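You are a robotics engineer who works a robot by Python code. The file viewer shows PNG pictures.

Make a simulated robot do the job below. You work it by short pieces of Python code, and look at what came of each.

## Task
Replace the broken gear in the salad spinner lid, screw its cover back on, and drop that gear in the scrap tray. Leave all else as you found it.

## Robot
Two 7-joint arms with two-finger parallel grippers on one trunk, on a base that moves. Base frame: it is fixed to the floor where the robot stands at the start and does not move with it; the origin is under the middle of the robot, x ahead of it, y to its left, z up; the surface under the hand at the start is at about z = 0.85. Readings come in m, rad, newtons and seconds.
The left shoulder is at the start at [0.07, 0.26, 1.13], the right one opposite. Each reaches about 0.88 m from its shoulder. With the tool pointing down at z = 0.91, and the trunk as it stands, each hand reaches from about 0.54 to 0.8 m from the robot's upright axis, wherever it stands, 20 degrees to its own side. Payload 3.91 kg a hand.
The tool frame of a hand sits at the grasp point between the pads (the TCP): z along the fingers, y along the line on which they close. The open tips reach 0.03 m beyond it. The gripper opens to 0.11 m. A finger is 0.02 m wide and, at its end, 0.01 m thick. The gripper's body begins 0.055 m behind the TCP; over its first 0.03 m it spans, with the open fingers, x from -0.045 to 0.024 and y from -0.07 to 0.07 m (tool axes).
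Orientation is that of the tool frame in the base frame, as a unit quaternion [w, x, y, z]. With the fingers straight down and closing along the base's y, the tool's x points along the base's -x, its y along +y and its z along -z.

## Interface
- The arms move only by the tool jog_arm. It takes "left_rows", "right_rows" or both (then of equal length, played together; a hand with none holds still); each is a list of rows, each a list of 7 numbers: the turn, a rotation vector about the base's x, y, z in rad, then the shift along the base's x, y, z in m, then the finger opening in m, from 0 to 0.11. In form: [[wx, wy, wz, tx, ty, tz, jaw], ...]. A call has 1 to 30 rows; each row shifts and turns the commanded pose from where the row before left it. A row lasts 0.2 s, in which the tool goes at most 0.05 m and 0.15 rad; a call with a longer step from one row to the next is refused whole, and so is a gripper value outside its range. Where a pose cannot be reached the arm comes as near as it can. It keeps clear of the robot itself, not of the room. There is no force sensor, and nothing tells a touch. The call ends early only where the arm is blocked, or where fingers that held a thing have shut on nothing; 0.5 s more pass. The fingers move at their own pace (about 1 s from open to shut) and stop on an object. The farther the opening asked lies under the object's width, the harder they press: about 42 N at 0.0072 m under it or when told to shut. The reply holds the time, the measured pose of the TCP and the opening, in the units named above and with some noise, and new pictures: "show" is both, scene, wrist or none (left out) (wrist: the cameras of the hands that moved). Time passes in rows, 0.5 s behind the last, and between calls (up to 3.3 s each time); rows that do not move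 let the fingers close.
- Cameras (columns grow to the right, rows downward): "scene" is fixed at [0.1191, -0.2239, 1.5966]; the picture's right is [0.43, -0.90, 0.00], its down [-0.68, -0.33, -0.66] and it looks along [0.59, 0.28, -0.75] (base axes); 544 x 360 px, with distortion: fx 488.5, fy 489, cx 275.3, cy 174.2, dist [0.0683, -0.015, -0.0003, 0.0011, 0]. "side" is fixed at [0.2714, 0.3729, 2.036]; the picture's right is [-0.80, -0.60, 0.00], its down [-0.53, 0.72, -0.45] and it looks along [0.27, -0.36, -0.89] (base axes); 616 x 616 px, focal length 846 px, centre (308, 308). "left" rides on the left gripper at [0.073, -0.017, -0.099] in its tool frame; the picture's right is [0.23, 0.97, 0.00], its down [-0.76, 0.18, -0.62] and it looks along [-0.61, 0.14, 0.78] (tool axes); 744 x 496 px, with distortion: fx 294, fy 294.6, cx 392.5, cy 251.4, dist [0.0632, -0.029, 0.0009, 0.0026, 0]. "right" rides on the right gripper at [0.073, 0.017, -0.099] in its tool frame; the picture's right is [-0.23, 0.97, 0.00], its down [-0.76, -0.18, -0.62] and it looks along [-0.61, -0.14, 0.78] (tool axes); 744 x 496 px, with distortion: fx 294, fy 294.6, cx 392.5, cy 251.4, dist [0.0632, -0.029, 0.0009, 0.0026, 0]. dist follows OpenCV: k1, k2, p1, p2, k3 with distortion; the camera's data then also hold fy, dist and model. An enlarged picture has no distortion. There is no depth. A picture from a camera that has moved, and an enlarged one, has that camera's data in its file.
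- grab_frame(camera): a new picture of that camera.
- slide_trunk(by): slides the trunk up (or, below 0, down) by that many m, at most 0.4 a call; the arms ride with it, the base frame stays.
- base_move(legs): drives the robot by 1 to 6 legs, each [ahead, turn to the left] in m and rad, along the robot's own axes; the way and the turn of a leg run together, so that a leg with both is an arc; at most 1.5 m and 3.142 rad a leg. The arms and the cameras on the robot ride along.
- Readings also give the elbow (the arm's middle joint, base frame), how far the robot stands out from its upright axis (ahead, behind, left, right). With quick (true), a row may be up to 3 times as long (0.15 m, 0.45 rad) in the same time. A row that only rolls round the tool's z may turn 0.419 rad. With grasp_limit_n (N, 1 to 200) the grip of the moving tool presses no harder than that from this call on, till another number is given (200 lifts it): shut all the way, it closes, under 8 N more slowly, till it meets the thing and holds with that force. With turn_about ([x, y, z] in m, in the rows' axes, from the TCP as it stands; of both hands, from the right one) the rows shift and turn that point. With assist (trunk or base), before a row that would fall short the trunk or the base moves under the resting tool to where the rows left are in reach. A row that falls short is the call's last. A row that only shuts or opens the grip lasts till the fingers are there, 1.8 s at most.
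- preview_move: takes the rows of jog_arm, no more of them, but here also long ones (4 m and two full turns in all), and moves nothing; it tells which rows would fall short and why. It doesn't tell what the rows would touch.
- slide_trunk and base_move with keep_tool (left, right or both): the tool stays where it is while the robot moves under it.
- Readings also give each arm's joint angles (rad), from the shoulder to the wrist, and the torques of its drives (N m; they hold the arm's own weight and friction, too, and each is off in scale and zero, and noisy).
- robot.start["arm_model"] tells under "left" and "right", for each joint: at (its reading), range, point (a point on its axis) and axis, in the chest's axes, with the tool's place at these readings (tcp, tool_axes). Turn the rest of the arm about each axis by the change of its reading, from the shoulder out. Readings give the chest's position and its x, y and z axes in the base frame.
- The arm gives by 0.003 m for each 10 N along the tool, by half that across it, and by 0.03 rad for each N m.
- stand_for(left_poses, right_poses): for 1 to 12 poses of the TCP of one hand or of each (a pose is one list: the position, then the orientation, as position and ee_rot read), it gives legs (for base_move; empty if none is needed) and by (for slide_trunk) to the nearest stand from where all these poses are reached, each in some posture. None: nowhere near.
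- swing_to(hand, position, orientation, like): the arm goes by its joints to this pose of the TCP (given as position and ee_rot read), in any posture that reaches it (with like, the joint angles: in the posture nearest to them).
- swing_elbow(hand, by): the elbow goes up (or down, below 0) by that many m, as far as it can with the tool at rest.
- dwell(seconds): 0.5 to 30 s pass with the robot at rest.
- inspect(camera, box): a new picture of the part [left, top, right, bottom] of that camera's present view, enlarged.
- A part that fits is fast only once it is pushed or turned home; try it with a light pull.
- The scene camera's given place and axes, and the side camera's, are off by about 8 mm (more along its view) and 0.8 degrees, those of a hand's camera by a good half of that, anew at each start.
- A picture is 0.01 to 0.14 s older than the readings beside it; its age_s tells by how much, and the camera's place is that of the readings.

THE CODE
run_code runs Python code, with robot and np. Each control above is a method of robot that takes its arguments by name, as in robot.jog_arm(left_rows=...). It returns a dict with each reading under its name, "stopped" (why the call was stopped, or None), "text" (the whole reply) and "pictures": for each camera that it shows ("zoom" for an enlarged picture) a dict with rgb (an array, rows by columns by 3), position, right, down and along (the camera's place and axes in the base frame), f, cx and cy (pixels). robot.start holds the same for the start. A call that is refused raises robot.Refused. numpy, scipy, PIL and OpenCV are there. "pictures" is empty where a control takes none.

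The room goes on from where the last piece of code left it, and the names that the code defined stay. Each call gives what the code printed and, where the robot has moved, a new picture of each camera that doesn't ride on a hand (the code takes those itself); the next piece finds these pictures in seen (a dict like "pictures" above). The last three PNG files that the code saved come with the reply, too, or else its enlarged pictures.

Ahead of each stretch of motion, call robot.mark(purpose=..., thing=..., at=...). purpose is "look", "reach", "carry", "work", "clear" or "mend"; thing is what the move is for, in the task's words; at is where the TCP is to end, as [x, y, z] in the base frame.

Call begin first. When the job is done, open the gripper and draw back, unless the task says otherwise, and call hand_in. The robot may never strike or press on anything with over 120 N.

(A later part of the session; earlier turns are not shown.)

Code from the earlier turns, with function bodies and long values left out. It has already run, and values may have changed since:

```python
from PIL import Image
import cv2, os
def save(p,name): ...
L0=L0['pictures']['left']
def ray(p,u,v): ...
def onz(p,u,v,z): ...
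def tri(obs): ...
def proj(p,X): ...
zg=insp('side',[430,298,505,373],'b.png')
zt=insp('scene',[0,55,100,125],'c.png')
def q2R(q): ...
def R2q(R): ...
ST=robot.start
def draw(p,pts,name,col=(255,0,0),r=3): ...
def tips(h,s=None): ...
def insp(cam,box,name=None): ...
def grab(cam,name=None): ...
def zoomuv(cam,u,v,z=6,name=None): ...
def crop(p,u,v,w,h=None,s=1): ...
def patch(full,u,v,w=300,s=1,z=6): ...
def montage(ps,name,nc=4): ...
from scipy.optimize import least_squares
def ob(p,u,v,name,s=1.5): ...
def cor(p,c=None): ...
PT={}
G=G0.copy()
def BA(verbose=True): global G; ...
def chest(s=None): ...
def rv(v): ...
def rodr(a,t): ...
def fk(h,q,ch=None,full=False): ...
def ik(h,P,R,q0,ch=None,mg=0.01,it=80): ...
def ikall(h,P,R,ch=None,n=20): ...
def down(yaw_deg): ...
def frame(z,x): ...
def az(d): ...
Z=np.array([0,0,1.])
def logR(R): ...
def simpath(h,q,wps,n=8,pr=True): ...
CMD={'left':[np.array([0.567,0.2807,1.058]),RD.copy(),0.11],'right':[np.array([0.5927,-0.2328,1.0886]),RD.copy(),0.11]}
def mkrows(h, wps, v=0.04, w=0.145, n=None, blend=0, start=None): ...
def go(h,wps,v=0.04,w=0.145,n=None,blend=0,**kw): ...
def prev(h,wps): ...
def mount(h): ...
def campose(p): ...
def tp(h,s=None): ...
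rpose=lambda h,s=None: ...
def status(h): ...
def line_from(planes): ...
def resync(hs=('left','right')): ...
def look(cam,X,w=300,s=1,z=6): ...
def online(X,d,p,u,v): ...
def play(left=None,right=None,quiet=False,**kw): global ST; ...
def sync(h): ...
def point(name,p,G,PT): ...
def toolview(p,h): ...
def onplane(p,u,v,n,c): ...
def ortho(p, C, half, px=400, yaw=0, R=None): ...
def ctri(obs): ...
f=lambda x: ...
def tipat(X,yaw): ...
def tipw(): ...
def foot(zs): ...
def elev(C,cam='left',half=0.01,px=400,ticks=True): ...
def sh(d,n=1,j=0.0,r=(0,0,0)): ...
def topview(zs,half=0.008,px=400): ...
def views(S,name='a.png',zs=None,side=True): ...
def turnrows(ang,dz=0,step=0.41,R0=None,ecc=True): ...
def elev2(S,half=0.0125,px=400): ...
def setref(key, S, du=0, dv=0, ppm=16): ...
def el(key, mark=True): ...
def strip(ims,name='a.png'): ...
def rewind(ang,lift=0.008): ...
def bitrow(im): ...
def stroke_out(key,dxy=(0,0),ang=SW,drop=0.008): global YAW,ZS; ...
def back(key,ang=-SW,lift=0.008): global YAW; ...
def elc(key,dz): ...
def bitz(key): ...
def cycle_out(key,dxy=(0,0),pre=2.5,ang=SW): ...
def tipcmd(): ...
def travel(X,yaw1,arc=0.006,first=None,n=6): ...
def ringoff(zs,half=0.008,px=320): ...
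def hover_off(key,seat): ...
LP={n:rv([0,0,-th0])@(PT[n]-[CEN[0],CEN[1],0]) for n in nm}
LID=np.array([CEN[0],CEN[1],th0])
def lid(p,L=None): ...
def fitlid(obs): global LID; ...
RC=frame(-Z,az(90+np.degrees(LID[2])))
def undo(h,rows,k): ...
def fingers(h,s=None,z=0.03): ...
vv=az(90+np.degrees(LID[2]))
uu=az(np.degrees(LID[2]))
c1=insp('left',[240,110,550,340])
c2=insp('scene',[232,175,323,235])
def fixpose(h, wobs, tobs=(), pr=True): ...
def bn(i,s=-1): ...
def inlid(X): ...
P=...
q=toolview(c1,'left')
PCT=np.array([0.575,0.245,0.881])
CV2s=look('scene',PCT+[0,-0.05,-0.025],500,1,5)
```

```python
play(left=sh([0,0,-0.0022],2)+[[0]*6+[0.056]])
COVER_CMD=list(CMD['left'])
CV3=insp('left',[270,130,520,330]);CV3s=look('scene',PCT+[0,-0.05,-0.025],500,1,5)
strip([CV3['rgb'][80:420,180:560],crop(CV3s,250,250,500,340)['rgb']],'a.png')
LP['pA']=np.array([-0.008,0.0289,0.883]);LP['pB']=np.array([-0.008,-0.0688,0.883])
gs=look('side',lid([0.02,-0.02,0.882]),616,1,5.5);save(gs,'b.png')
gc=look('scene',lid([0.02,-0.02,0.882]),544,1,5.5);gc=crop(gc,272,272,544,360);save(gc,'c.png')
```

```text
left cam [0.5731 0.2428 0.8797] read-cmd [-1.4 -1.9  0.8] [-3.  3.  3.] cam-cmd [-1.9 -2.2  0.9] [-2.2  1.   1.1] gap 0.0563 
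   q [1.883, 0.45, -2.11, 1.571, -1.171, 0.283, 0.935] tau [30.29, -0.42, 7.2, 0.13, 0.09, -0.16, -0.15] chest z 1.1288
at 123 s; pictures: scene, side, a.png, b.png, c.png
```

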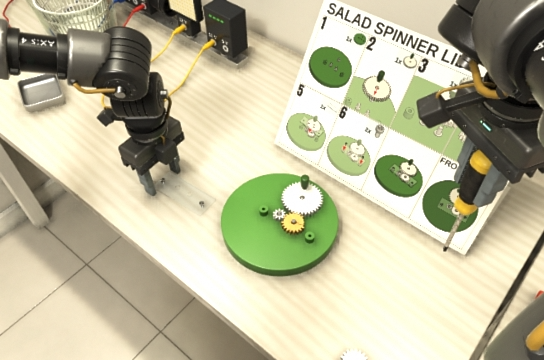

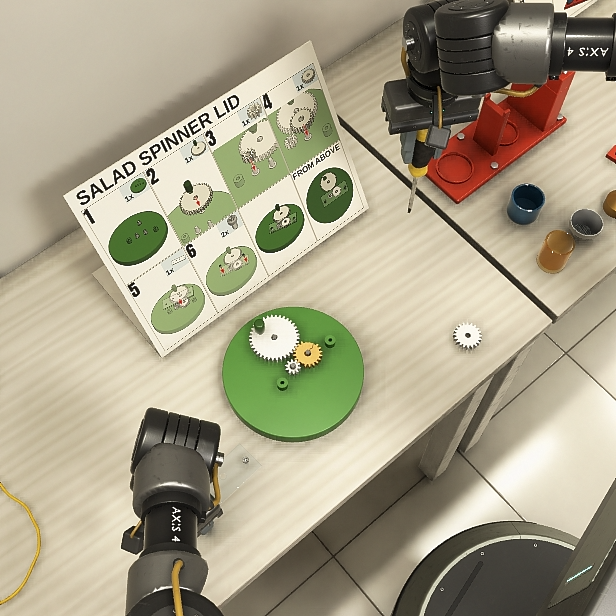

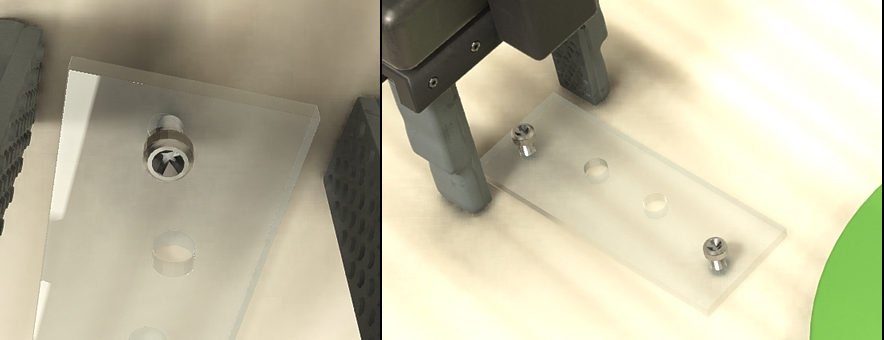

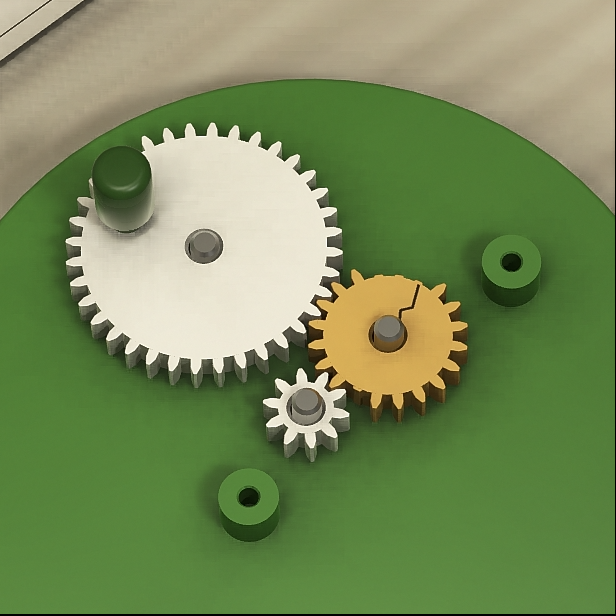

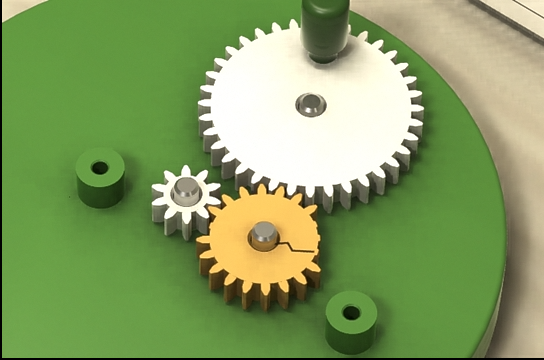

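```python
fitlid([(gs,306,401,'small'),(gs,387,326,'tan'),(gs,204,243,'big'),(gs,249,496,'pA'),(gs,511,262,'pB'),(gc,186,185,'small'),(gc,264,230,'tan'),(gc,311,102,'big'),(gc,100,167,'pA'),(gc,352,313,'pB')])
def gearphase(p,C,N,r0,r1,ch=0,R=None):
    im=ortho(p,C,0.045,900,R=R).astype(np.float32)[...,ch];th=np.linspace(0,2*np.pi,720,endpoint=False);acc=0
    for r in np.linspace(r0,r1,5):
        v=cv2.remap(im,(450-r*1e4*np.sin(th))[None].astype(np.float32),(450-r*1e4*np.cos(th))[None].astype(np.float32),cv2.INTER_LINEAR)[0]
        acc+=((v/255)**4*np.exp(1j*N*th)).sum()
    return np.degrees(np.angle(acc))/N
ZG=0.882
for p in (gs,gc):
    print([round(gearphase(p,[*lid(n)[:2],ZG],N,N*1e-3-0.001,N*1e-3+0.001),2) for n,N in(('tan',20),('small',10),('big',36))])
zg2=look('side',PT['spare'],400,1);print('spare',gearphase(zg2,onz(cor(zg),311,301,0.858),20,0.019,0.021),onz(cor(zg),311,301,0.858))
C=np.r_[lid('tan')[:2],ZG];im=ortho(gs,C,0.05,700)
def px(X,C,s=7000,n=700): return (int(round(n/2-(X[1]-C[1])*s)),int(round(n/2-(X[0]-C[0])*s)))
def fingerbox(im,C,P,thdeg,g,col,**k):
    y=az(thdeg);x=az(thdeg-90)
    for sg in(-1,1):
        cv2.polylines(im,[np.array([px(P+x*a+y*sg*b,C,**k) for a,b in((-.01,g/2),(.01,g/2),(.01,g/2+.011),(-.01,g/2+.011))])],True,col,1)
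fingerbox(im,C,C-0.003*az(40),130,0.052,(255,0,0));fingerbox(im,C,C-0.003*az(40),130,0.043,(0,0,255))
Image.fromarray(im).save('a.png');print(LID,np.degrees(LID[2]))
```

```text
lid moved [-0.427   0.0169  0.077 ] res [ 0.   0.4  0.5  0.1  0.3  0.2 -0.1  0.1 -0.1  0.3  0.1 -0.  -0.1 -0.2 -0.2 -0.2 -0.1 -0.2 -0.3 -0.6]
[np.float64(8.18), np.float64(-9.36), np.float64(3.52)]
[np.float64(8.42), np.float64(-9.61), np.float64(3.51)]
spare -2.6900081307781476 [ 0.4024 -0.2112  0.858 ]
[ 0.5799 -0.0038 -0.1674] -9.589006800514149
at 123 s; pictures: a.png
```

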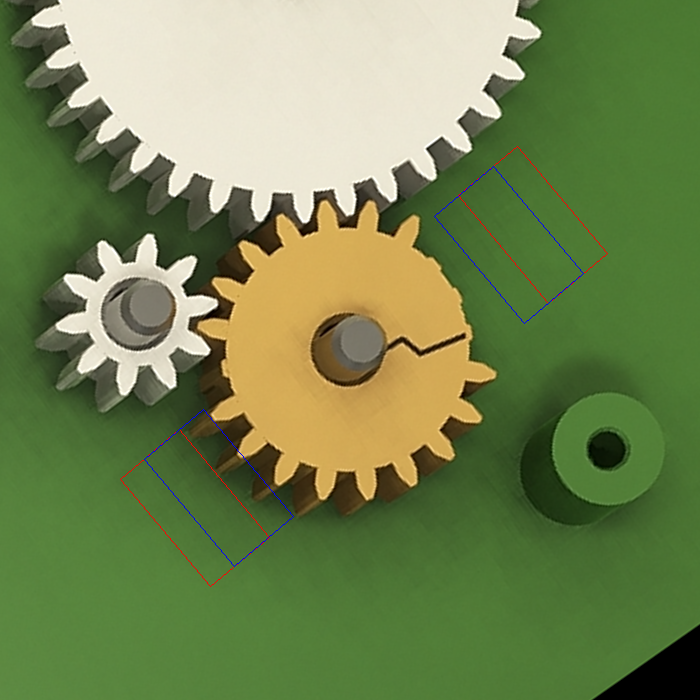

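```python
def lean(xaz,lam):
    l=np.radians(lam);return frame(-Z*np.cos(l)-az(xaz)*np.sin(l),az(xaz))
RT=lean(35.3,0);PTAN=np.r_[lid('tan')[:2],0.9035]-0.0035*az(35.3)+0.002*az(125.3)
SP=np.array([0.4024,-0.2112,0.858])
# tray rim corners from two views
tl=crop(L0,652,260,160,160,4);save(tl,'a.png')
base=[(CMD['left'][0]+[0,0,0.05],RC),(PTAN+[0,0,0.03],RT),(PTAN,RT)]
prev('left',base)
TR=np.array([0.664,0.624,0.865])
for xa in (60,80):
  for lam in (-20,-30,-40):
    R=lean(xa,lam);P=TR-R[:,2]*0.025;print('tray',xa,lam,end=' ');prev('left',base+[(P+[0,0,0.06],R),(P,R)])
for xa in (60.3,78.3,96.3,114.3):
  for lam in (0,15,25,35):
    R=lean(xa,lam);P=SP-R[:,2]*0.025;print('spare',xa,lam,end=' ');prev('left',base+[(P+[0,0,0.04],R),(P,R)])
print(robot.stand_for(left_poses=[[*map(float,SP+[0,0,0.022]),*R2q(lean(42.3,0))],[*map(float,PTAN),*R2q(RT)]])['text'])
```

```text
every row is in reach
tray 60 -20 every row is in reach
tray 60 -30 every row is in reach
tray 60 -40 every row is in reach
tray 80 -20 left hand would fall short: row 4, 5 (row 4: joint 3 at its end (1 is at the shoulder); short by 0.024 m and 0.035 rad; another posture of the arm reaches the last pose; with assist the robot looks for a place from which the rows are in reach)
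tray 80 -30 every row is in reach
tray 80 -40 every row is in reach
spare 60.3 0 left hand would fall short: row 4, 5 (row 4: joint 2, 5 at its end (1 is at the shoulder); short by 0.086 m and 0.157 rad; no clear posture reaches the last pose from here; it does with the tool turned by [-0.244, -0.07, 0.0] rad about the base axes; with assist the robot looks for a place from which the rows are in reach)
spare 60.3 15 every row is in reach
spare 60.3 25 every row is in reach
spare 60.3 35 every row is in reach
spare 78.3 0 left hand would fall short: row 4, 5 (row 4: joint 2, 5 at its end (1 is at the shoulder); short by 0.086 m and 0.262 rad; no clear posture reaches the last pose from here; it does with the tool turned by [-0.262, 0.052, 0.0] rad about the base axes; with assist the robot looks for a place from which the rows are in reach)
spare 78.3 15 every row is in reach
spare 78.3 25 every row is in reach
spare 78.3 35 every row is in reach
spare 96.3 0 left hand would fall short: row 4, 5 (row 4: joint 2, 5 at its end (1 is at the shoulder); short by 0.082 m and 0.349 rad; no clear posture reaches the last pose from here; it does with the tool turned by [-0.262, -0.035, 0.0] rad about the base axes; with assist the robot looks for a place from which the rows are in reach)
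spare 96.3 15 every row is in reach
spare 96.3 25 every row is in reach
spare 96.3 35 every row is in reach
spare 114.3 0 left hand would fall short: row 4, 5 (row 4: joint 2, 5 at its end (1 is at the shoulder); short by 0.083 m and 0.471 rad; no clear posture reaches the last pose from here; it does with the tool turned by [-0.244, -0.105, 0.0] rad about the base axes; with assist the robot looks for a place from which the rows are in reach)
spare 114.3 15 every row is in reach
spare 114.3 25 every row is in reach
spare 114.3 35 every row is in reach
legs: [[0.0, -1.571], [0.075, 0.0], [0.0, 1.571]]
by: 0.0
at 123 s; pictures: scene, side, a.png
```

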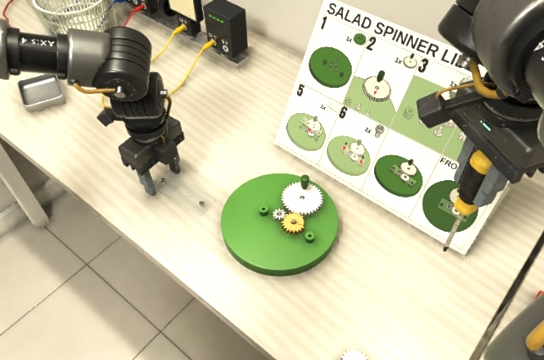

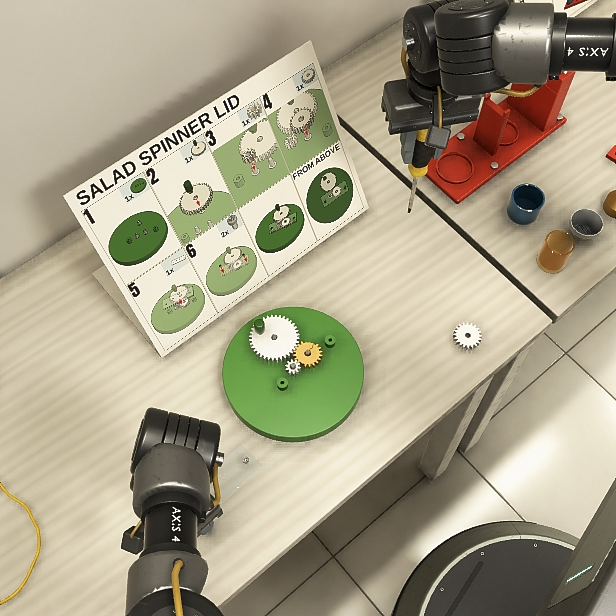

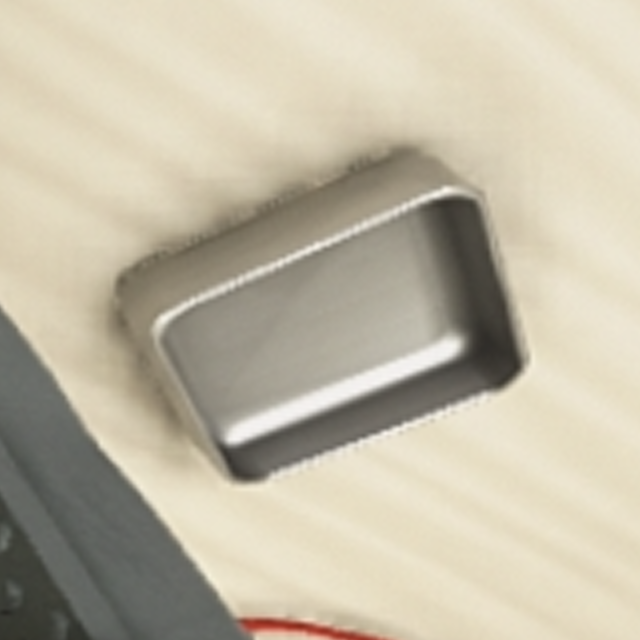

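```python
robot.mark(purpose='reach',thing='broken gear',at=PTAN.tolist())
go('left',[(CMD['left'][0]+[0,0,0.03],None,0.056,0.02),(CMD['left'][0]+[0,-0.06,0.07],lean(70,0),0.055),(PTAN+[0,0,0.04],RT,0.05),(PTAN+[0.001,0.001,0.016],RT,0.05,0.012)],blend=0.8)
c1=insp('left',[270,110,520,310]);P,R=tp('left');draw(cor(c1),[lid(n) for n in ('small','tan','big','pA','pB')],'a.png')
c2=insp('scene',[240,165,350,250]);draw(cor(c2),fingers('left')+[P+R@bn(i) for i in range(4)],'b.png')
```

```text
left cam [ 0.57   -0.035   0.9202] read-cmd [-0.8 -1.9  1.7] [-0. -0. -0.] cam-cmd [-1.9 -1.8  0.7] [-0.1  1.4 -2.1] gap 0.0505 
   q [1.937, -0.218, -2.119, 1.155, -1.122, 0.574, 0.45] tau [30.23, 3.87, 5.93, -1.83, -0.05, -0.25, -0.15] chest z 1.1281
at 126 s; pictures: scene, side, a.png, b.png
```

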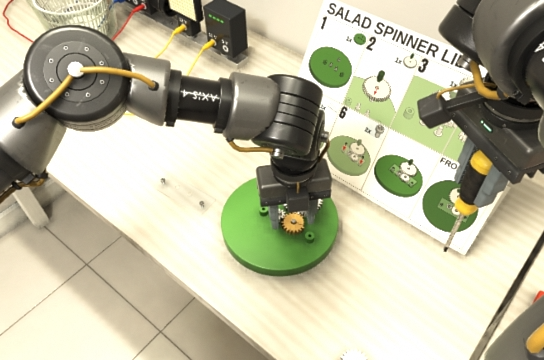

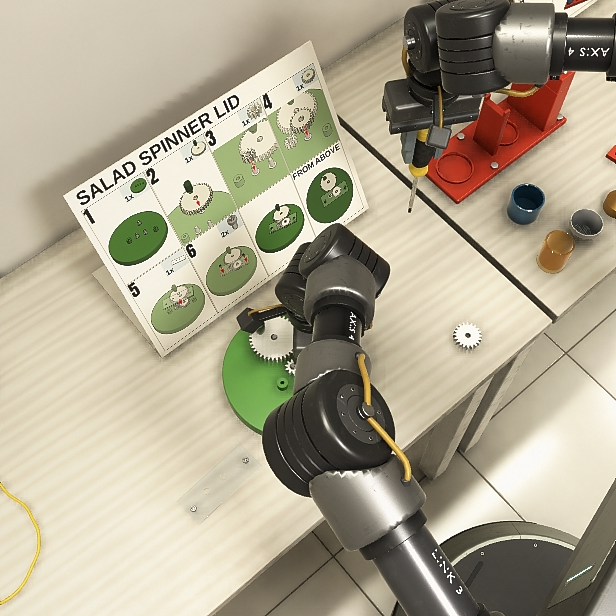

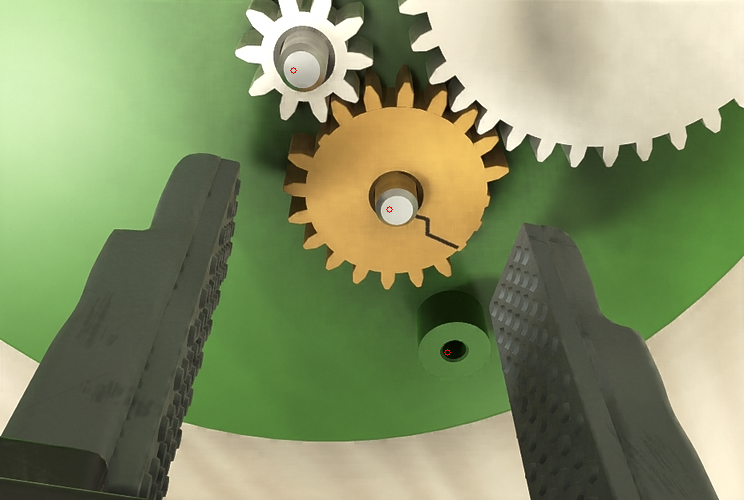

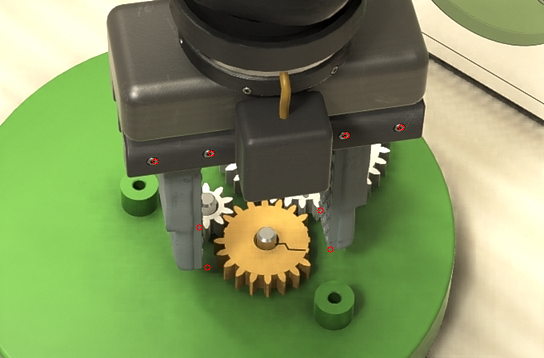

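```python
P,R=fixpose('left',[(c1,302,70,lid('small')),(c1,397,210,lid('tan')),(c1,454,351,lid('pB'))],[(c2,152,161,bn(0)),(c2,208,153,bn(1)),(c2,343,136,bn(2)),(c2,399,128,bn(3))])
d=PTAN-P;print(d)
assert np.abs(d[:2]).max()<0.004
play(left=sh([d[0],d[1],-0.005],1,0.049)+sh([0,0,d[2]+0.005],2,0.049)+[[0]*6+[0.0]])
c1=insp('left',[270,110,520,310])
robot.mark(purpose='carry',thing='broken gear to the scrap tray',at=[0.655,0.615,0.895])
if 0.036<ST['left_finger_gap']<0.045:
    play(left=sh([0,0,0.008],2)+sh([0,0,0.022],3))
c2=insp('left',[270,110,520,310]);strip([c1['rgb'][50:400,180:600],c2['rgb'][50:400,180:600]])
for a,b in (((152,322),(108,140)),((478,178),(108,140)),((152,322),(150,265)),((152,322),(335,207)),((478,178),(150,265)),((530,380),(108,140)),((236,488),(335,207)),((236,488),(300,85)),((530,380),(300,85))):print(a,b,ctri([(tl,*a),(zt,*b)]))
```

```text
offset [-1.   1.   0.3  1.2  1.  -0.3] res 0.9
[ 0.0019 -0.0001 -0.017 ]
left cam [ 0.5729 -0.0344  0.9029] read-cmd [ 0.9 -1.7  0.9] [-2. -1. -0.] cam-cmd [-1.  -1.2  0.4] [-2.6  0.1 -1.4] gap 0.0387 
   q [1.902, -0.223, -2.129, 1.14, -1.108, 0.553, 0.447] tau [29.9, 2.58, 5.85, -1.43, 0.03, -0.16, -0.11] chest z 1.1281
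left cam [ 0.5731 -0.0358  0.934 ] read-cmd [-0.1 -1.8 -0.1] [-2. -1. -0.] cam-cmd [-0.7 -2.5  1.4] [-2.1  1.1 -2.1] gap 0.0383 
   q [1.955, -0.223, -2.114, 1.133, -1.14, 0.6, 0.429] tau [29.76, 3.95, 5.47, -1.91, 0.07, -0.13, -0.21] chest z 1.128
(152, 322) (108, 140) (array([0.3927, 0.1505, 1.274 ]), [0.0372, 0.0372])
(478, 178) (108, 140) (array([0.5722, 0.522 , 0.9753]), [0.0227, 0.0227])
(152, 322) (150, 265) (array([0.6339, 0.5837, 0.8785]), [0.0383, 0.0383])
(152, 322) (335, 207) (array([0.6658, 0.5625, 0.877 ]), [0.0001, 0.0001])
(478, 178) (150, 265) (array([0.6012, 0.6036, 0.8819]), [0.0006, 0.0006])
(530, 380) (108, 140) (array([0.6654, 0.6976, 0.8679]), [0.0007, 0.0007])
(236, 488) (335, 207) (array([0.492 , 0.2805, 1.1333]), [0.0157, 0.0157])
(236, 488) (300, 85) (array([0.7118, 0.6172, 0.8903]), [0.0006, 0.0006])
(530, 380) (300, 85) (array([0.5435, 0.3739, 1.0843]), [0.0068, 0.0068])
at 130 s; pictures: scene, side, a.png
```

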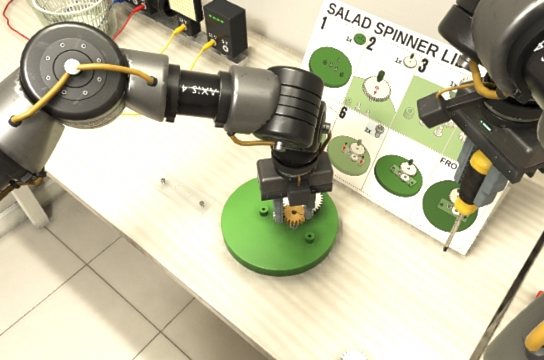

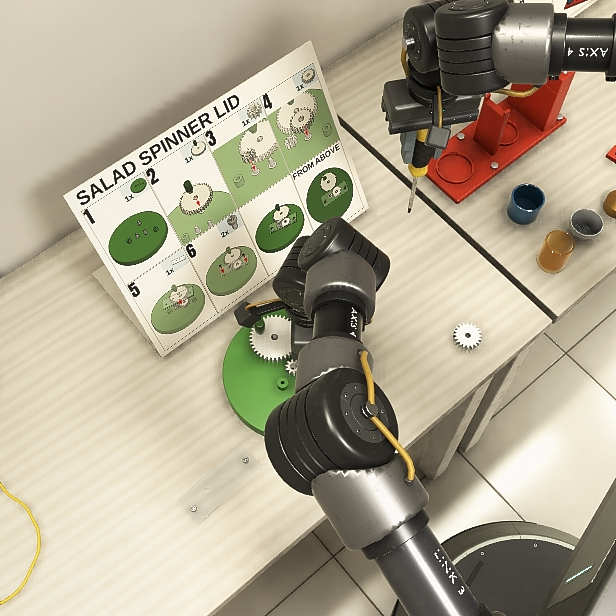

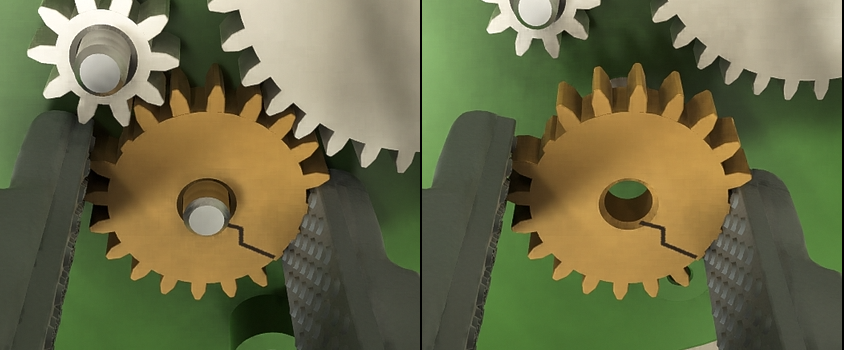

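```python
cs=np.array([onz(cor(zt),*b,0.879) for b in((335,207),(150,265),(105,138),(300,85))]);print(cs,cs.mean(0))
cs2=np.array([onz(cor(tl),*b,0.879) for b in((148,320),(478,178),(532,380),(234,490))]);print(cs2.mean(0))
TR=(cs.mean(0)+cs2.mean(0))/2
RTR=lean(55,-23);PTR=TR+[0,0,0.009]-RTR@np.array([0.003,0,0.03])
r=prev('left',[(CMD['left'][0]+[0,0.05,0.03],lean(38,-2)),(PTR+[-0.005,-0.03,0.05],RTR),(PTR,RTR)]);assert 'every' in r['text']
go('left',[(CMD['left'][0]+[0,0.05,0.03],lean(38,-2),0,0.03),(PTR+[-0.005,-0.03,0.05],RTR,0),(PTR,RTR,0,0.02)],v=0.045,blend=1)
c1=insp('left',[210,60,590,340]);c2=look('scene',TR,400,1,4);strip([cv2.resize(c1['rgb'],None,fx=0.8,fy=0.8),c2['rgb']])
gs=look('side',lid([0.02,-0.02,0.882]),616,1,5.5);save(gs,'b.png')
gc=look('scene',lid([0.02,-0.02,0.882]),544,1,5.5);gc=crop(gc,272,272,544,360);save(gc,'c.png')
```

```text
[[0.6642 0.56   0.879 ]
 [0.6026 0.606  0.879 ]
 [0.6568 0.6846 0.879 ]
 [0.722  0.6314 0.879 ]] [0.6614 0.6205 0.879 ]
[0.6619 0.6203 0.879 ]
every row is in reach
left cam [0.6547 0.61   0.9149] read-cmd [0.7 0.4 0.2] [-1.  1. -1.] cam-cmd [1.4 1.4 0.5] [ 0.1  2.5 -4.2] gap 0.0383 
   q [1.854, 0.721, -2.255, 0.866, -1.14, 0.117, -0.428] tau [30.19, -2.68, 5.62, -1.01, 0.71, -0.68, -0.12] chest z 1.129
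at 134 s; pictures: scene, side, a.png, b.png, c.png
```

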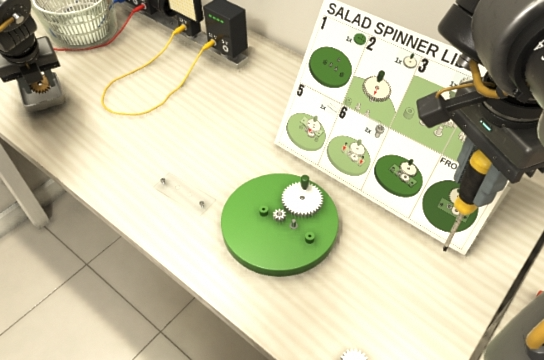

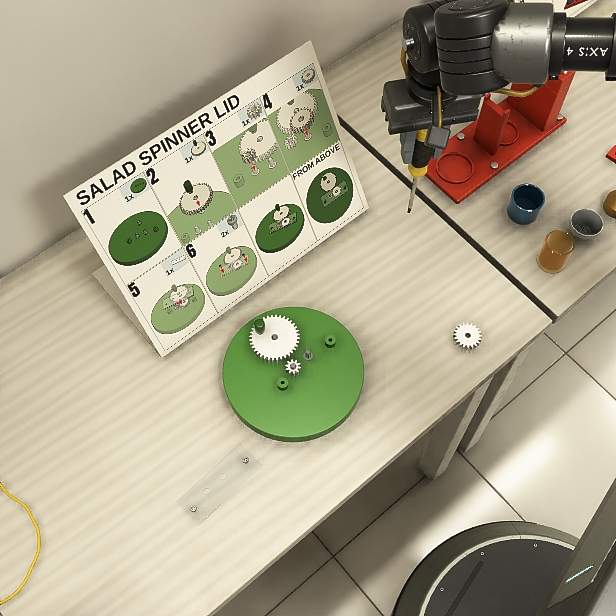

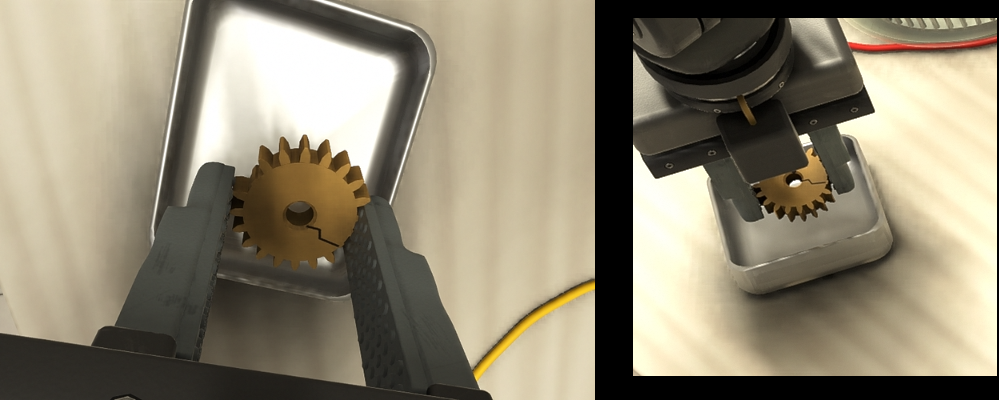

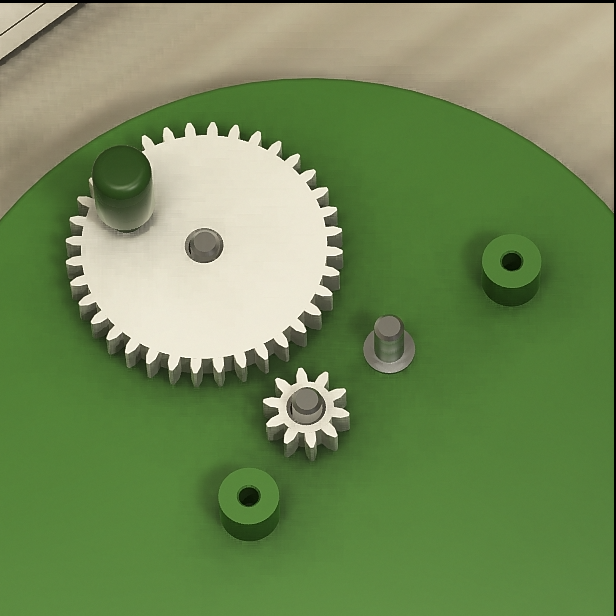

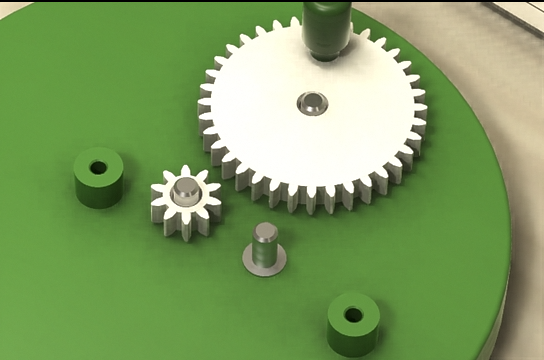

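```python
play(left=sh([0,0,-0.01])+[[0]*6+[0.047]],quiet=True)
c0=insp('left',[210,60,590,340])
LAM=16;RSP=lean(78.3,LAM);SP=np.array([0.4024,-0.2112,0.8585])
PSP=np.r_[SP[:2],0.8505]+0.0045*az(78.3)-RSP@np.array([0.01,0,0.03])
wps=[(CMD['left'][0]+[-0.005,-0.01,0.06],RTR,0.05,0.03),([0.56,0.2,0.99],lean(68,0),0.056),(PSP+[0.01,0.02,0.07],RSP,0.056),(PSP+[0,0,0.02],RSP,0.056,0.02)]
r=prev('left',wps+[(PSP,RSP)]);assert 'every' in r['text']
robot.mark(purpose='reach',thing='spare gear',at=PSP.tolist())
go('left',wps,v=0.047,blend=1.2)
c1=insp('left',[270,110,520,310]);P,R=tp('left');draw(cor(c1),[SP],'b.png')
c2=insp('scene',[290,280,410,360]);draw(cor(c2),fingers('left')+[P+R@bn(i) for i in range(4)],'c.png')
strip([cv2.resize(c0['rgb'],None,fx=0.6,fy=0.6),look('scene',TR,300,1,4)['rgb']])
```

```text
every row is in reach
left cam [ 0.4019 -0.2091  0.9045] read-cmd [-0.5 -0.4  3.5] [ 1. -2. -3.] cam-cmd [-1.2 -1.   2.4] [ 3.7 -3.9 -6.4] gap 0.0554 
   q [1.806, -0.363, -1.761, 1.414, -1.051, 0.246, 1.649] tau [25.21, 3.48, 8.03, 0.54, 0.85, -0.19, -0.13] chest z 1.1296
at 140 s; pictures: scene, side, b.png, c.png, a.png
```

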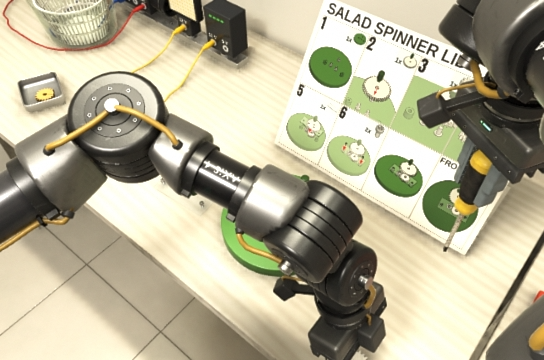

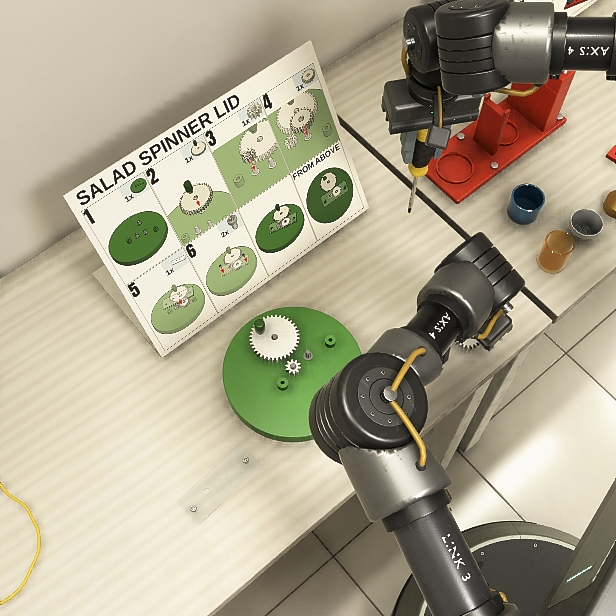

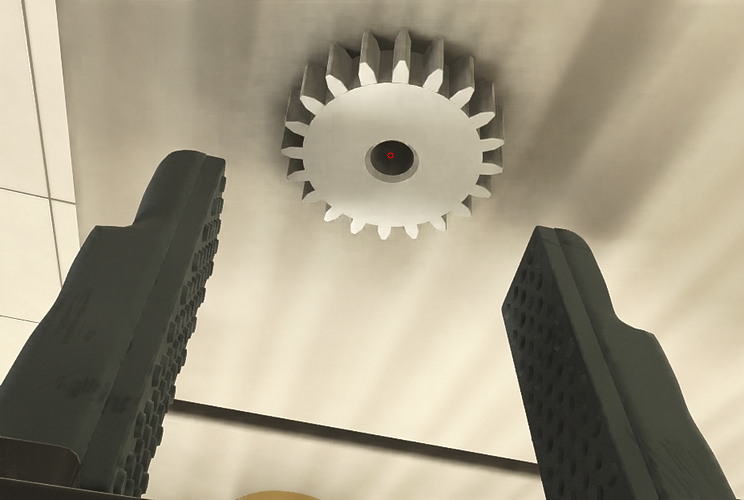

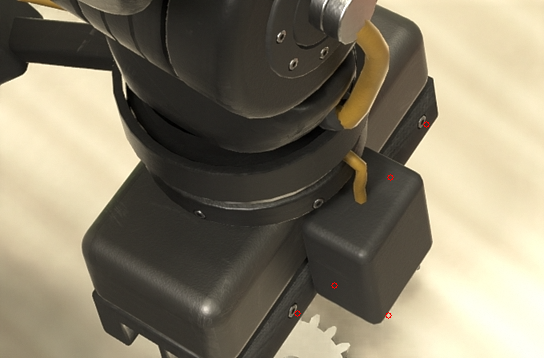

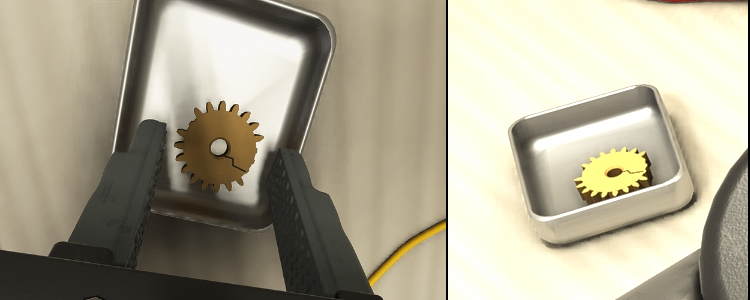

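```python
def fitgear(p,uvs,C0,ph0,tilt=False):
    q=cor(p);n=len(uvs)
    def model(x):
        R=rv([x[4],x[5],0]) if tilt else np.eye(3)
        return np.array([proj(q,x[:3]+R@(0.022*az(x[3]+18*k))) for k in range(20)])
    x=np.r_[C0,ph0,0,0]
    for it in range(2):
        M=model(x);idx=[np.argmin(np.linalg.norm(M-u,axis=1)) for u in uvs]
        s=least_squares(lambda x:np.r_[(model(x)[idx]-uvs).ravel(),x[4:]],x,x_scale=[1e-3]*3+[1,.01,.01]);x=s.x
    print('gear',x,'rms',np.sqrt((s.fun**2).mean()));return x
uvs=np.array([(285,124),(281,152),(287,178),(302,200),(325,220),(353,233),(384,240),(415,238),(445,229),(471,214),(491,195),(502,171),(503,142),(494,114),(473,89),(441,70),(403,61),(363,63),(327,76),(300,97)],float)
x=fitgear(c1,uvs,onz(cor(c1),392,161,0.8585),-2.7)
q=cor(c1);tp_=onz(q,403,61,x[2]);print('thickness',online(tp_,-Z,q,405,29))
P,R=tp('left');print(P,rpose('left')[0])
```

```text
gear [ 0.4028 -0.2141  0.8567 -2.937   0.      0.    ] rms 0.7854449828940567
thickness (np.float64(0.010097894732710265), np.float64(3.400594533380594e-05))
[ 0.4019 -0.2091  0.9045] [ 0.4025 -0.2085  0.9056]
at 140 s; pictures: none, as the robot has not moved
```

```python
S2=onz(q,392,161,0.8575);tgt=np.r_[S2[:2],0.849]+0.0045*az(78.3)-RSP@np.array([0.01,0,0.03]);d=tgt-P;print(S2,d)
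play(left=sh([d[0],d[1],-0.010],1,0.053)+sh([0,0,d[2]+0.010],2,0.052)+[[0]*6+[0.0]])
GP0=insp('left',[270,110,520,310]);RGP=(tp('left')[1],CMD['left'][1].copy())
assert 0.041<ST['left_finger_gap']<0.0455
robot.mark(purpose='carry',thing='spare gear to its axle',at=(np.r_[lid('tan')[:2],0.905]+0.003*az(35.3)).tolist())
play(left=sh([0,0,0.008])+sh([0,0,0.02]))
GP1=insp('left',[270,110,520,310]);strip([GP0['rgb'][50:400,180:600],GP1['rgb'][50:400,180:600]])
GP2=insp('left',[330,140,470,240],'b.png')
```

```text
[ 0.4029 -0.2134  0.8575] [ 0.0017 -0.0013 -0.0239]
left cam [ 0.4036 -0.209   0.8806] read-cmd [-1.6  0.5  4.5] [ 1.  1. -3.] cam-cmd [-1.1  0.4  2.4] [ 1.4  0.4 -3.5] gap 0.0418 
   q [1.773, -0.372, -1.805, 1.407, -1.012, 0.223, 1.648] tau [24.08, 2.66, 7.64, 0.22, 0.64, -0.09, -0.17] chest z 1.1297
left cam [ 0.4027 -0.2103  0.9103] read-cmd [-1.5 -1.   3.9] [ 3.  2. -4.] cam-cmd [-2.  -0.9  4.1] [ 2.2  0.5 -2.1] gap 0.0418 
   q [1.822, -0.365, -1.759, 1.412, -1.045, 0.264, 1.656] tau [23.71, 3.62, 7.55, -0.28, 1.0, -0.11, -0.15] chest z 1.1297
at 143 s; pictures: scene, side, a.png, b.png
```

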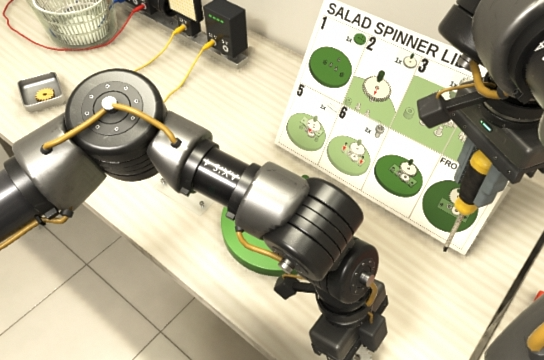

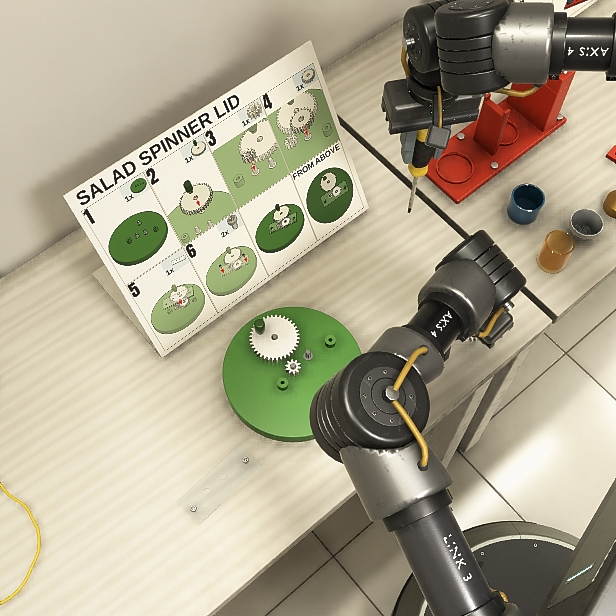

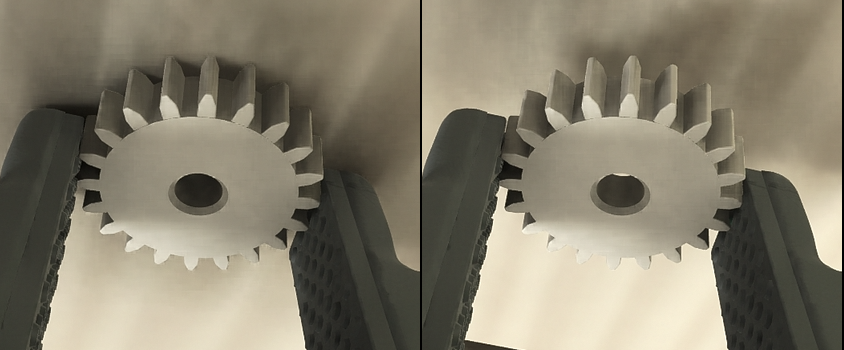

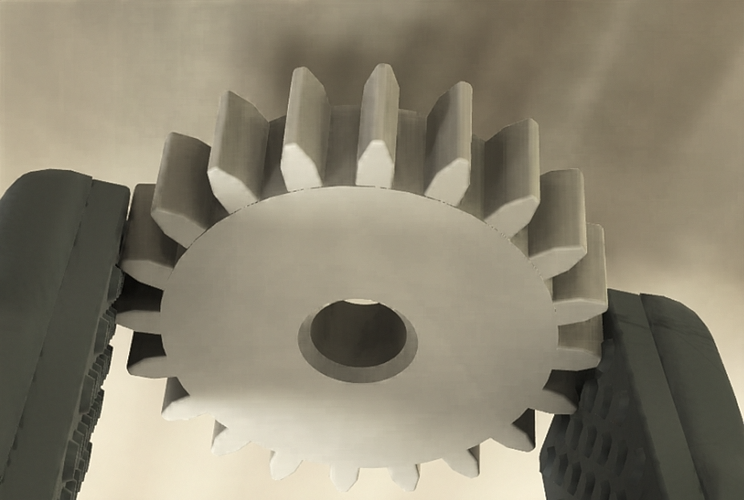

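```python
uvs=np.array([(378,140),(290,143),(212,168),(153,210),(121,265),(463,159),(535,198),(585,252),(607,308),(600,363),(574,411),(533,450),(476,477),(412,491),(343,490),(277,478),(216,453),(165,417),(129,371),(116,319)],float)
P,R=tp('left');x=fitgear(GP2,uvs,onz(cor(GP2),358,340,P[2]-0.023),-2.7,tilt=True)
GT=R.T@(x[:3]-P);GN=R.T@rv([x[4],x[5],0])@Z;print('gear in tool',GT,GN,'from grasp',RGP[0].T@Z)
GPH=x[3]-np.degrees(np.arctan2(R[1,0],R[0,0]))
fitlid([(gs,306,401,'small'),(gs,388,326,'tan'),(gs,204,242,'big'),(gs,249,496,'pA'),(gs,511,261,'pB'),(gc,186,185,'small'),(gc,265,230,'tan'),(gc,313,101,'big'),(gc,98,167,'pA'),(gc,354,315,'pB')])
ps=np.mean([gearphase(p,[*lid('small')[:2],ZG],10,0.009,0.011) for p in(gs,gc)]);pb=np.mean([gearphase(p,[*lid('big')[:2],ZG],36,0.035,0.037) for p in(gs,gc)])
def meshphase(n,N,ph):
    d=lid(n)-lid('tan');a=np.degrees(np.arctan2(d[1],d[0]));pitch=360/N
    e=((ph+pitch/2)-(a+180)+pitch/2)%pitch-pitch/2;return (a-e*N/20)%18
m_=[meshphase('small',10,ps),meshphase('big',36,pb)];print(ps,pb,m_)
xa=35.3+((np.mean(m_)-GPH-35.3+9)%18-9);print('xa',xa)
RN=lean(xa,LAM);PN=np.r_[lid('tan')[:2],ZG]-RN@GT;print(PN)
wps=[(CMD['left'][0]+[0.02,0.02,0.03],lean(75,LAM),0,0.025),(PN+[-0.005,-0.005,0.045],RN,0),(PN+[0.001,0.0012,0.0175],RN,0,0.01)]
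r=prev('left',wps+[(PN,RN)]);assert 'every' in r['text'] and abs(xa-35.3)<3 and abs(x[4])+abs(x[5])<0.04
go('left',wps,v=0.035,blend=1)
c1=insp('left',[270,80,520,280]);P,R=tp('left');draw(cor(c1),[lid(n) for n in ('small','tan','big','pA','pB')],'a.png')
c2=insp('scene',[245,170,345,250]);draw(cor(c2),[P+R@GT]+[P+R@bn(i) for i in range(4)],'b.png')
```

```text
gear [ 0.4021 -0.2146  0.8861 -2.7307  0.0008 -0.005 ] rms 1.1249922376315205
gear in tool [0.0025 0.0004 0.0245] [-0.2754 -0.0057 -0.9613] from grasp [-0.2744 -0.0007 -0.9616]
lid moved [-0.2422 -0.2052 -0.0003] res [-0.1  0.6  0.3  0.1  0.4  0.1 -0.2  0.3  0.   0.3  0.2 -0.1  0.2 -0.1 -0.2 -0.4 -0.3 -0.2 -0.3 -0.5]
-9.602636368749005 3.488178453269094 [np.float64(8.599292758303235), np.float64(8.394781482881767)]
xa 35.42043697277566
[ 0.578  -0.0311  0.9062]
every row is in reach
left cam [ 0.5781 -0.0307  0.9256] read-cmd [-1.1 -1.   2.2] [-1.  1.  4.] cam-cmd [-1.  -0.8  1.9] [-1.6  0.9  2.8] gap 0.0418 
   q [1.923, -0.194, -2.264, 1.03, -0.904, 0.934, 0.443] tau [31.7, 3.29, 5.36, -2.05, 0.41, 0.11, -0.09] chest z 1.1306
at 145 s; pictures: scene, side, a.png, b.png
```

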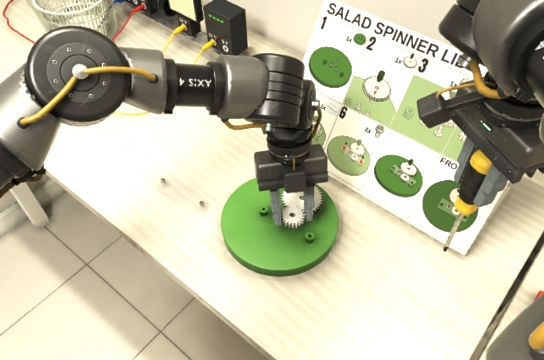

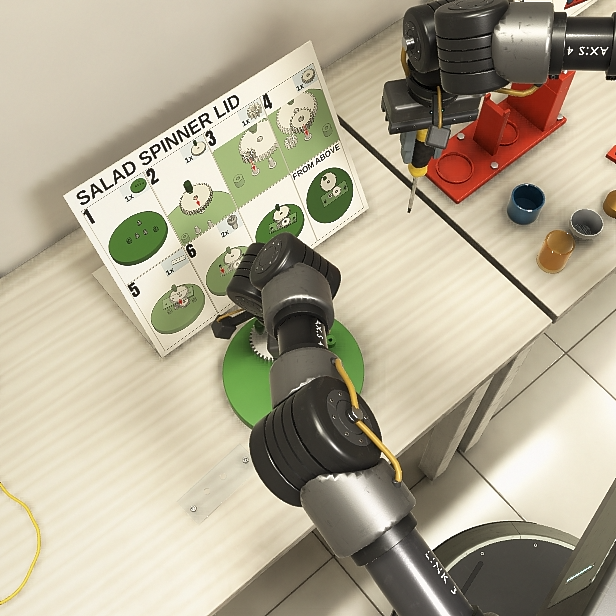

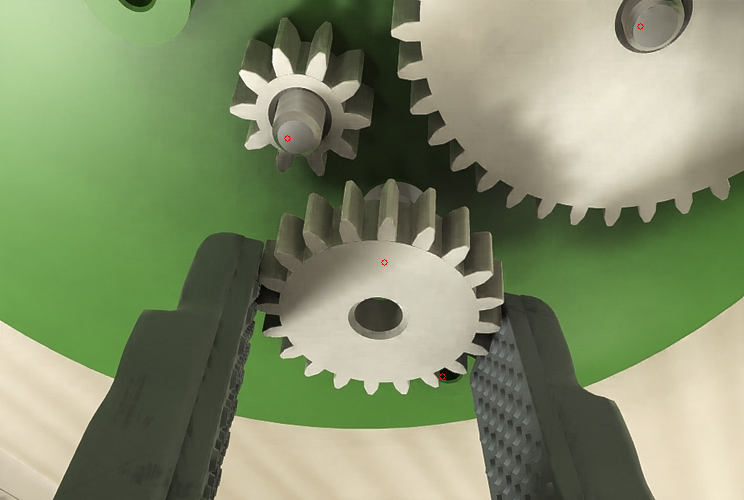

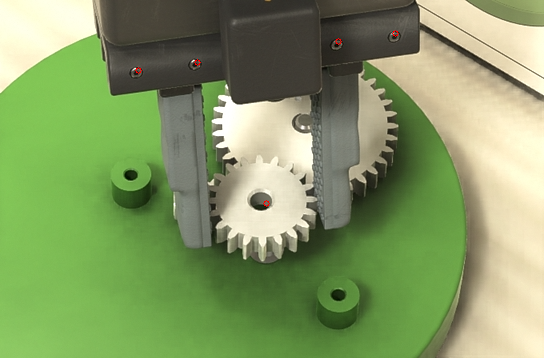

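```python
def withpose(p,h,P,R):
    q=toolview(p,h);q['position']=P+R@q['position']
    for k in('right','down','along'):q[k]=R@q[k]
    return q
P,R=fixpose('left',[(c1,293,136,lid('small')),(c1,650,25,lid('big'))],[(c2,135,73,bn(0)),(c2,193,64,bn(1)),(c2,336,44,bn(2)),(c2,394,36,bn(3))])
Xg,e=tri([(withpose(c1,'left',P,R),378,318),(cor(c2),260,200)]);print(Xg-lid('tan'),e,R.T@(Xg-P),P+R@GT-lid('tan'))
print(onz(cor(c2),131,175,0.883)-lid('pA'),onz(cor(c2),338,294,0.883)-lid('pB'))
```

```text
offset [-1.2  0.4 -0.4  0.   0.2  0.5] res 1.0
[-0.0002  0.0023  0.0163] [0.0003, 0.0003] [ 0.0037 -0.0003  0.0224] [-0.0012  0.0007  0.0147]
[-0.0004 -0.0004  0.    ] [-0.0001 -0.0001  0.    ]
at 145 s; pictures: none, as the robot has not moved
```

```python
GT=np.array([0.0036,0,0.0227])
play(left=sh([0.0002,-0.0018,-0.002])+sh([0,0,-0.003]))
def gearviews():
    global c1,c2
    c1=insp('left',[270,80,520,280]);c2=insp('scene',[245,170,345,250])
    c1=crop(c1,440,200,540,400);c2=crop(c2,272,200,540,400);c1,c2=montage([c1,c2],'a.png',2)
gearviews()
```

```text
left cam [ 0.5791 -0.0327  0.9214] read-cmd [-1.  -0.1  2.5] [-0. -4. -1.] cam-cmd [-0.2 -1.   2.7] [ 0.1 -0.8 -5.8] gap 0.0418 
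   q [1.915, -0.201, -2.274, 1.018, -0.899, 0.937, 0.433] tau [30.71, 2.57, 4.73, -2.64, 0.5, 0.25, -0.16] chest z 1.1306
at 146 s; pictures: scene, side, a.png
```

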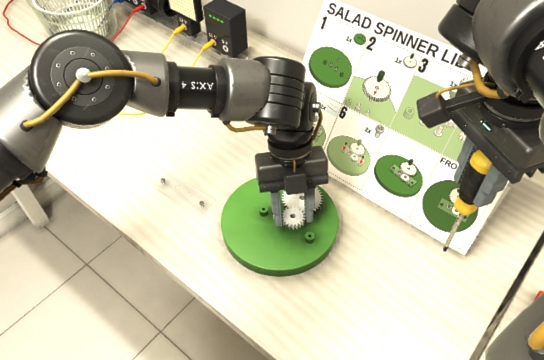

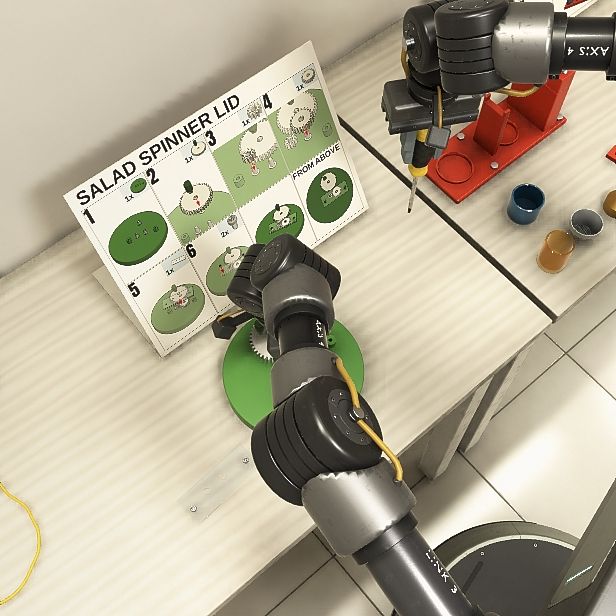

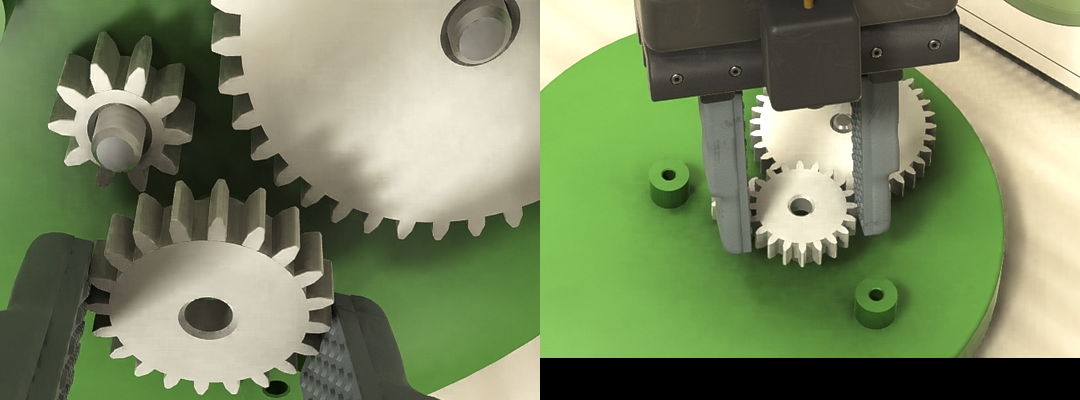

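```python
P,R=fixpose('left',[(c1,114,151,lid('small')),(c1,480,39,lid('big'))],[(c2,677,79,bn(0)),(c2,735,71,bn(1)),(c2,877,52,bn(2)),(c2,934,45,bn(3)),(c2,801,206,GT)])
Xg,e=tri([(withpose(c1,'left',P,R),208,318),(cor(c2),801,206)]);print(Xg-lid('tan'),e,R.T@(Xg-P),P+R@GT-lid('tan'))
d=lid('tan')-(Xg+P+R@GT)/2
assert np.abs(d[:2]).max()<0.0012
robot.mark(purpose='work',thing='spare gear onto its axle',at=(np.r_[lid('tan')[:2],ZG]-R@GT).tolist())
play(left=sh([d[0],d[1],-0.001])+sh([0,0,d[2]+0.0036],4))
gearviews()
```

```text
offset [-1.8  1.7 -0.5  1.5  2.   1.7] res 1.8
[0.0004 0.0016 0.012 ] [0.0, 0.0] [ 0.0037 -0.0001  0.0224] [0.0003 0.0014 0.0117]
Traceback (most recent call last):
  File "code69", line 5, in <module>
    assert np.abs(d[:2]).max()<0.0012
           ^^^^^^^^^^^^^^^^^^^^^^^^^^
AssertionError
at 146 s; pictures: none, as the robot has not moved
```

```python
robot.mark(purpose='work',thing='spare gear onto its axle',at=(np.r_[lid('tan')[:2],ZG]-R@GT).tolist())
play(left=sh([-0.0003,-0.0016,-0.0006])+sh([0,0,-0.0085],4))
gearviews()
```

```text
left cam [ 0.5783 -0.0328  0.9103] read-cmd [-0.  -0.1  0.4] [ 1. -1. -1.] cam-cmd [-0.7  0.5  0.7] [ 0.9 -0.7 -4.3] gap 0.0418 
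   q [1.894, -0.206, -2.278, 1.011, -0.892, 0.923, 0.435] tau [31.03, 2.92, 5.12, -2.98, 0.48, 0.01, -0.15] chest z 1.1305
at 147 s; pictures: scene, side, a.png
```

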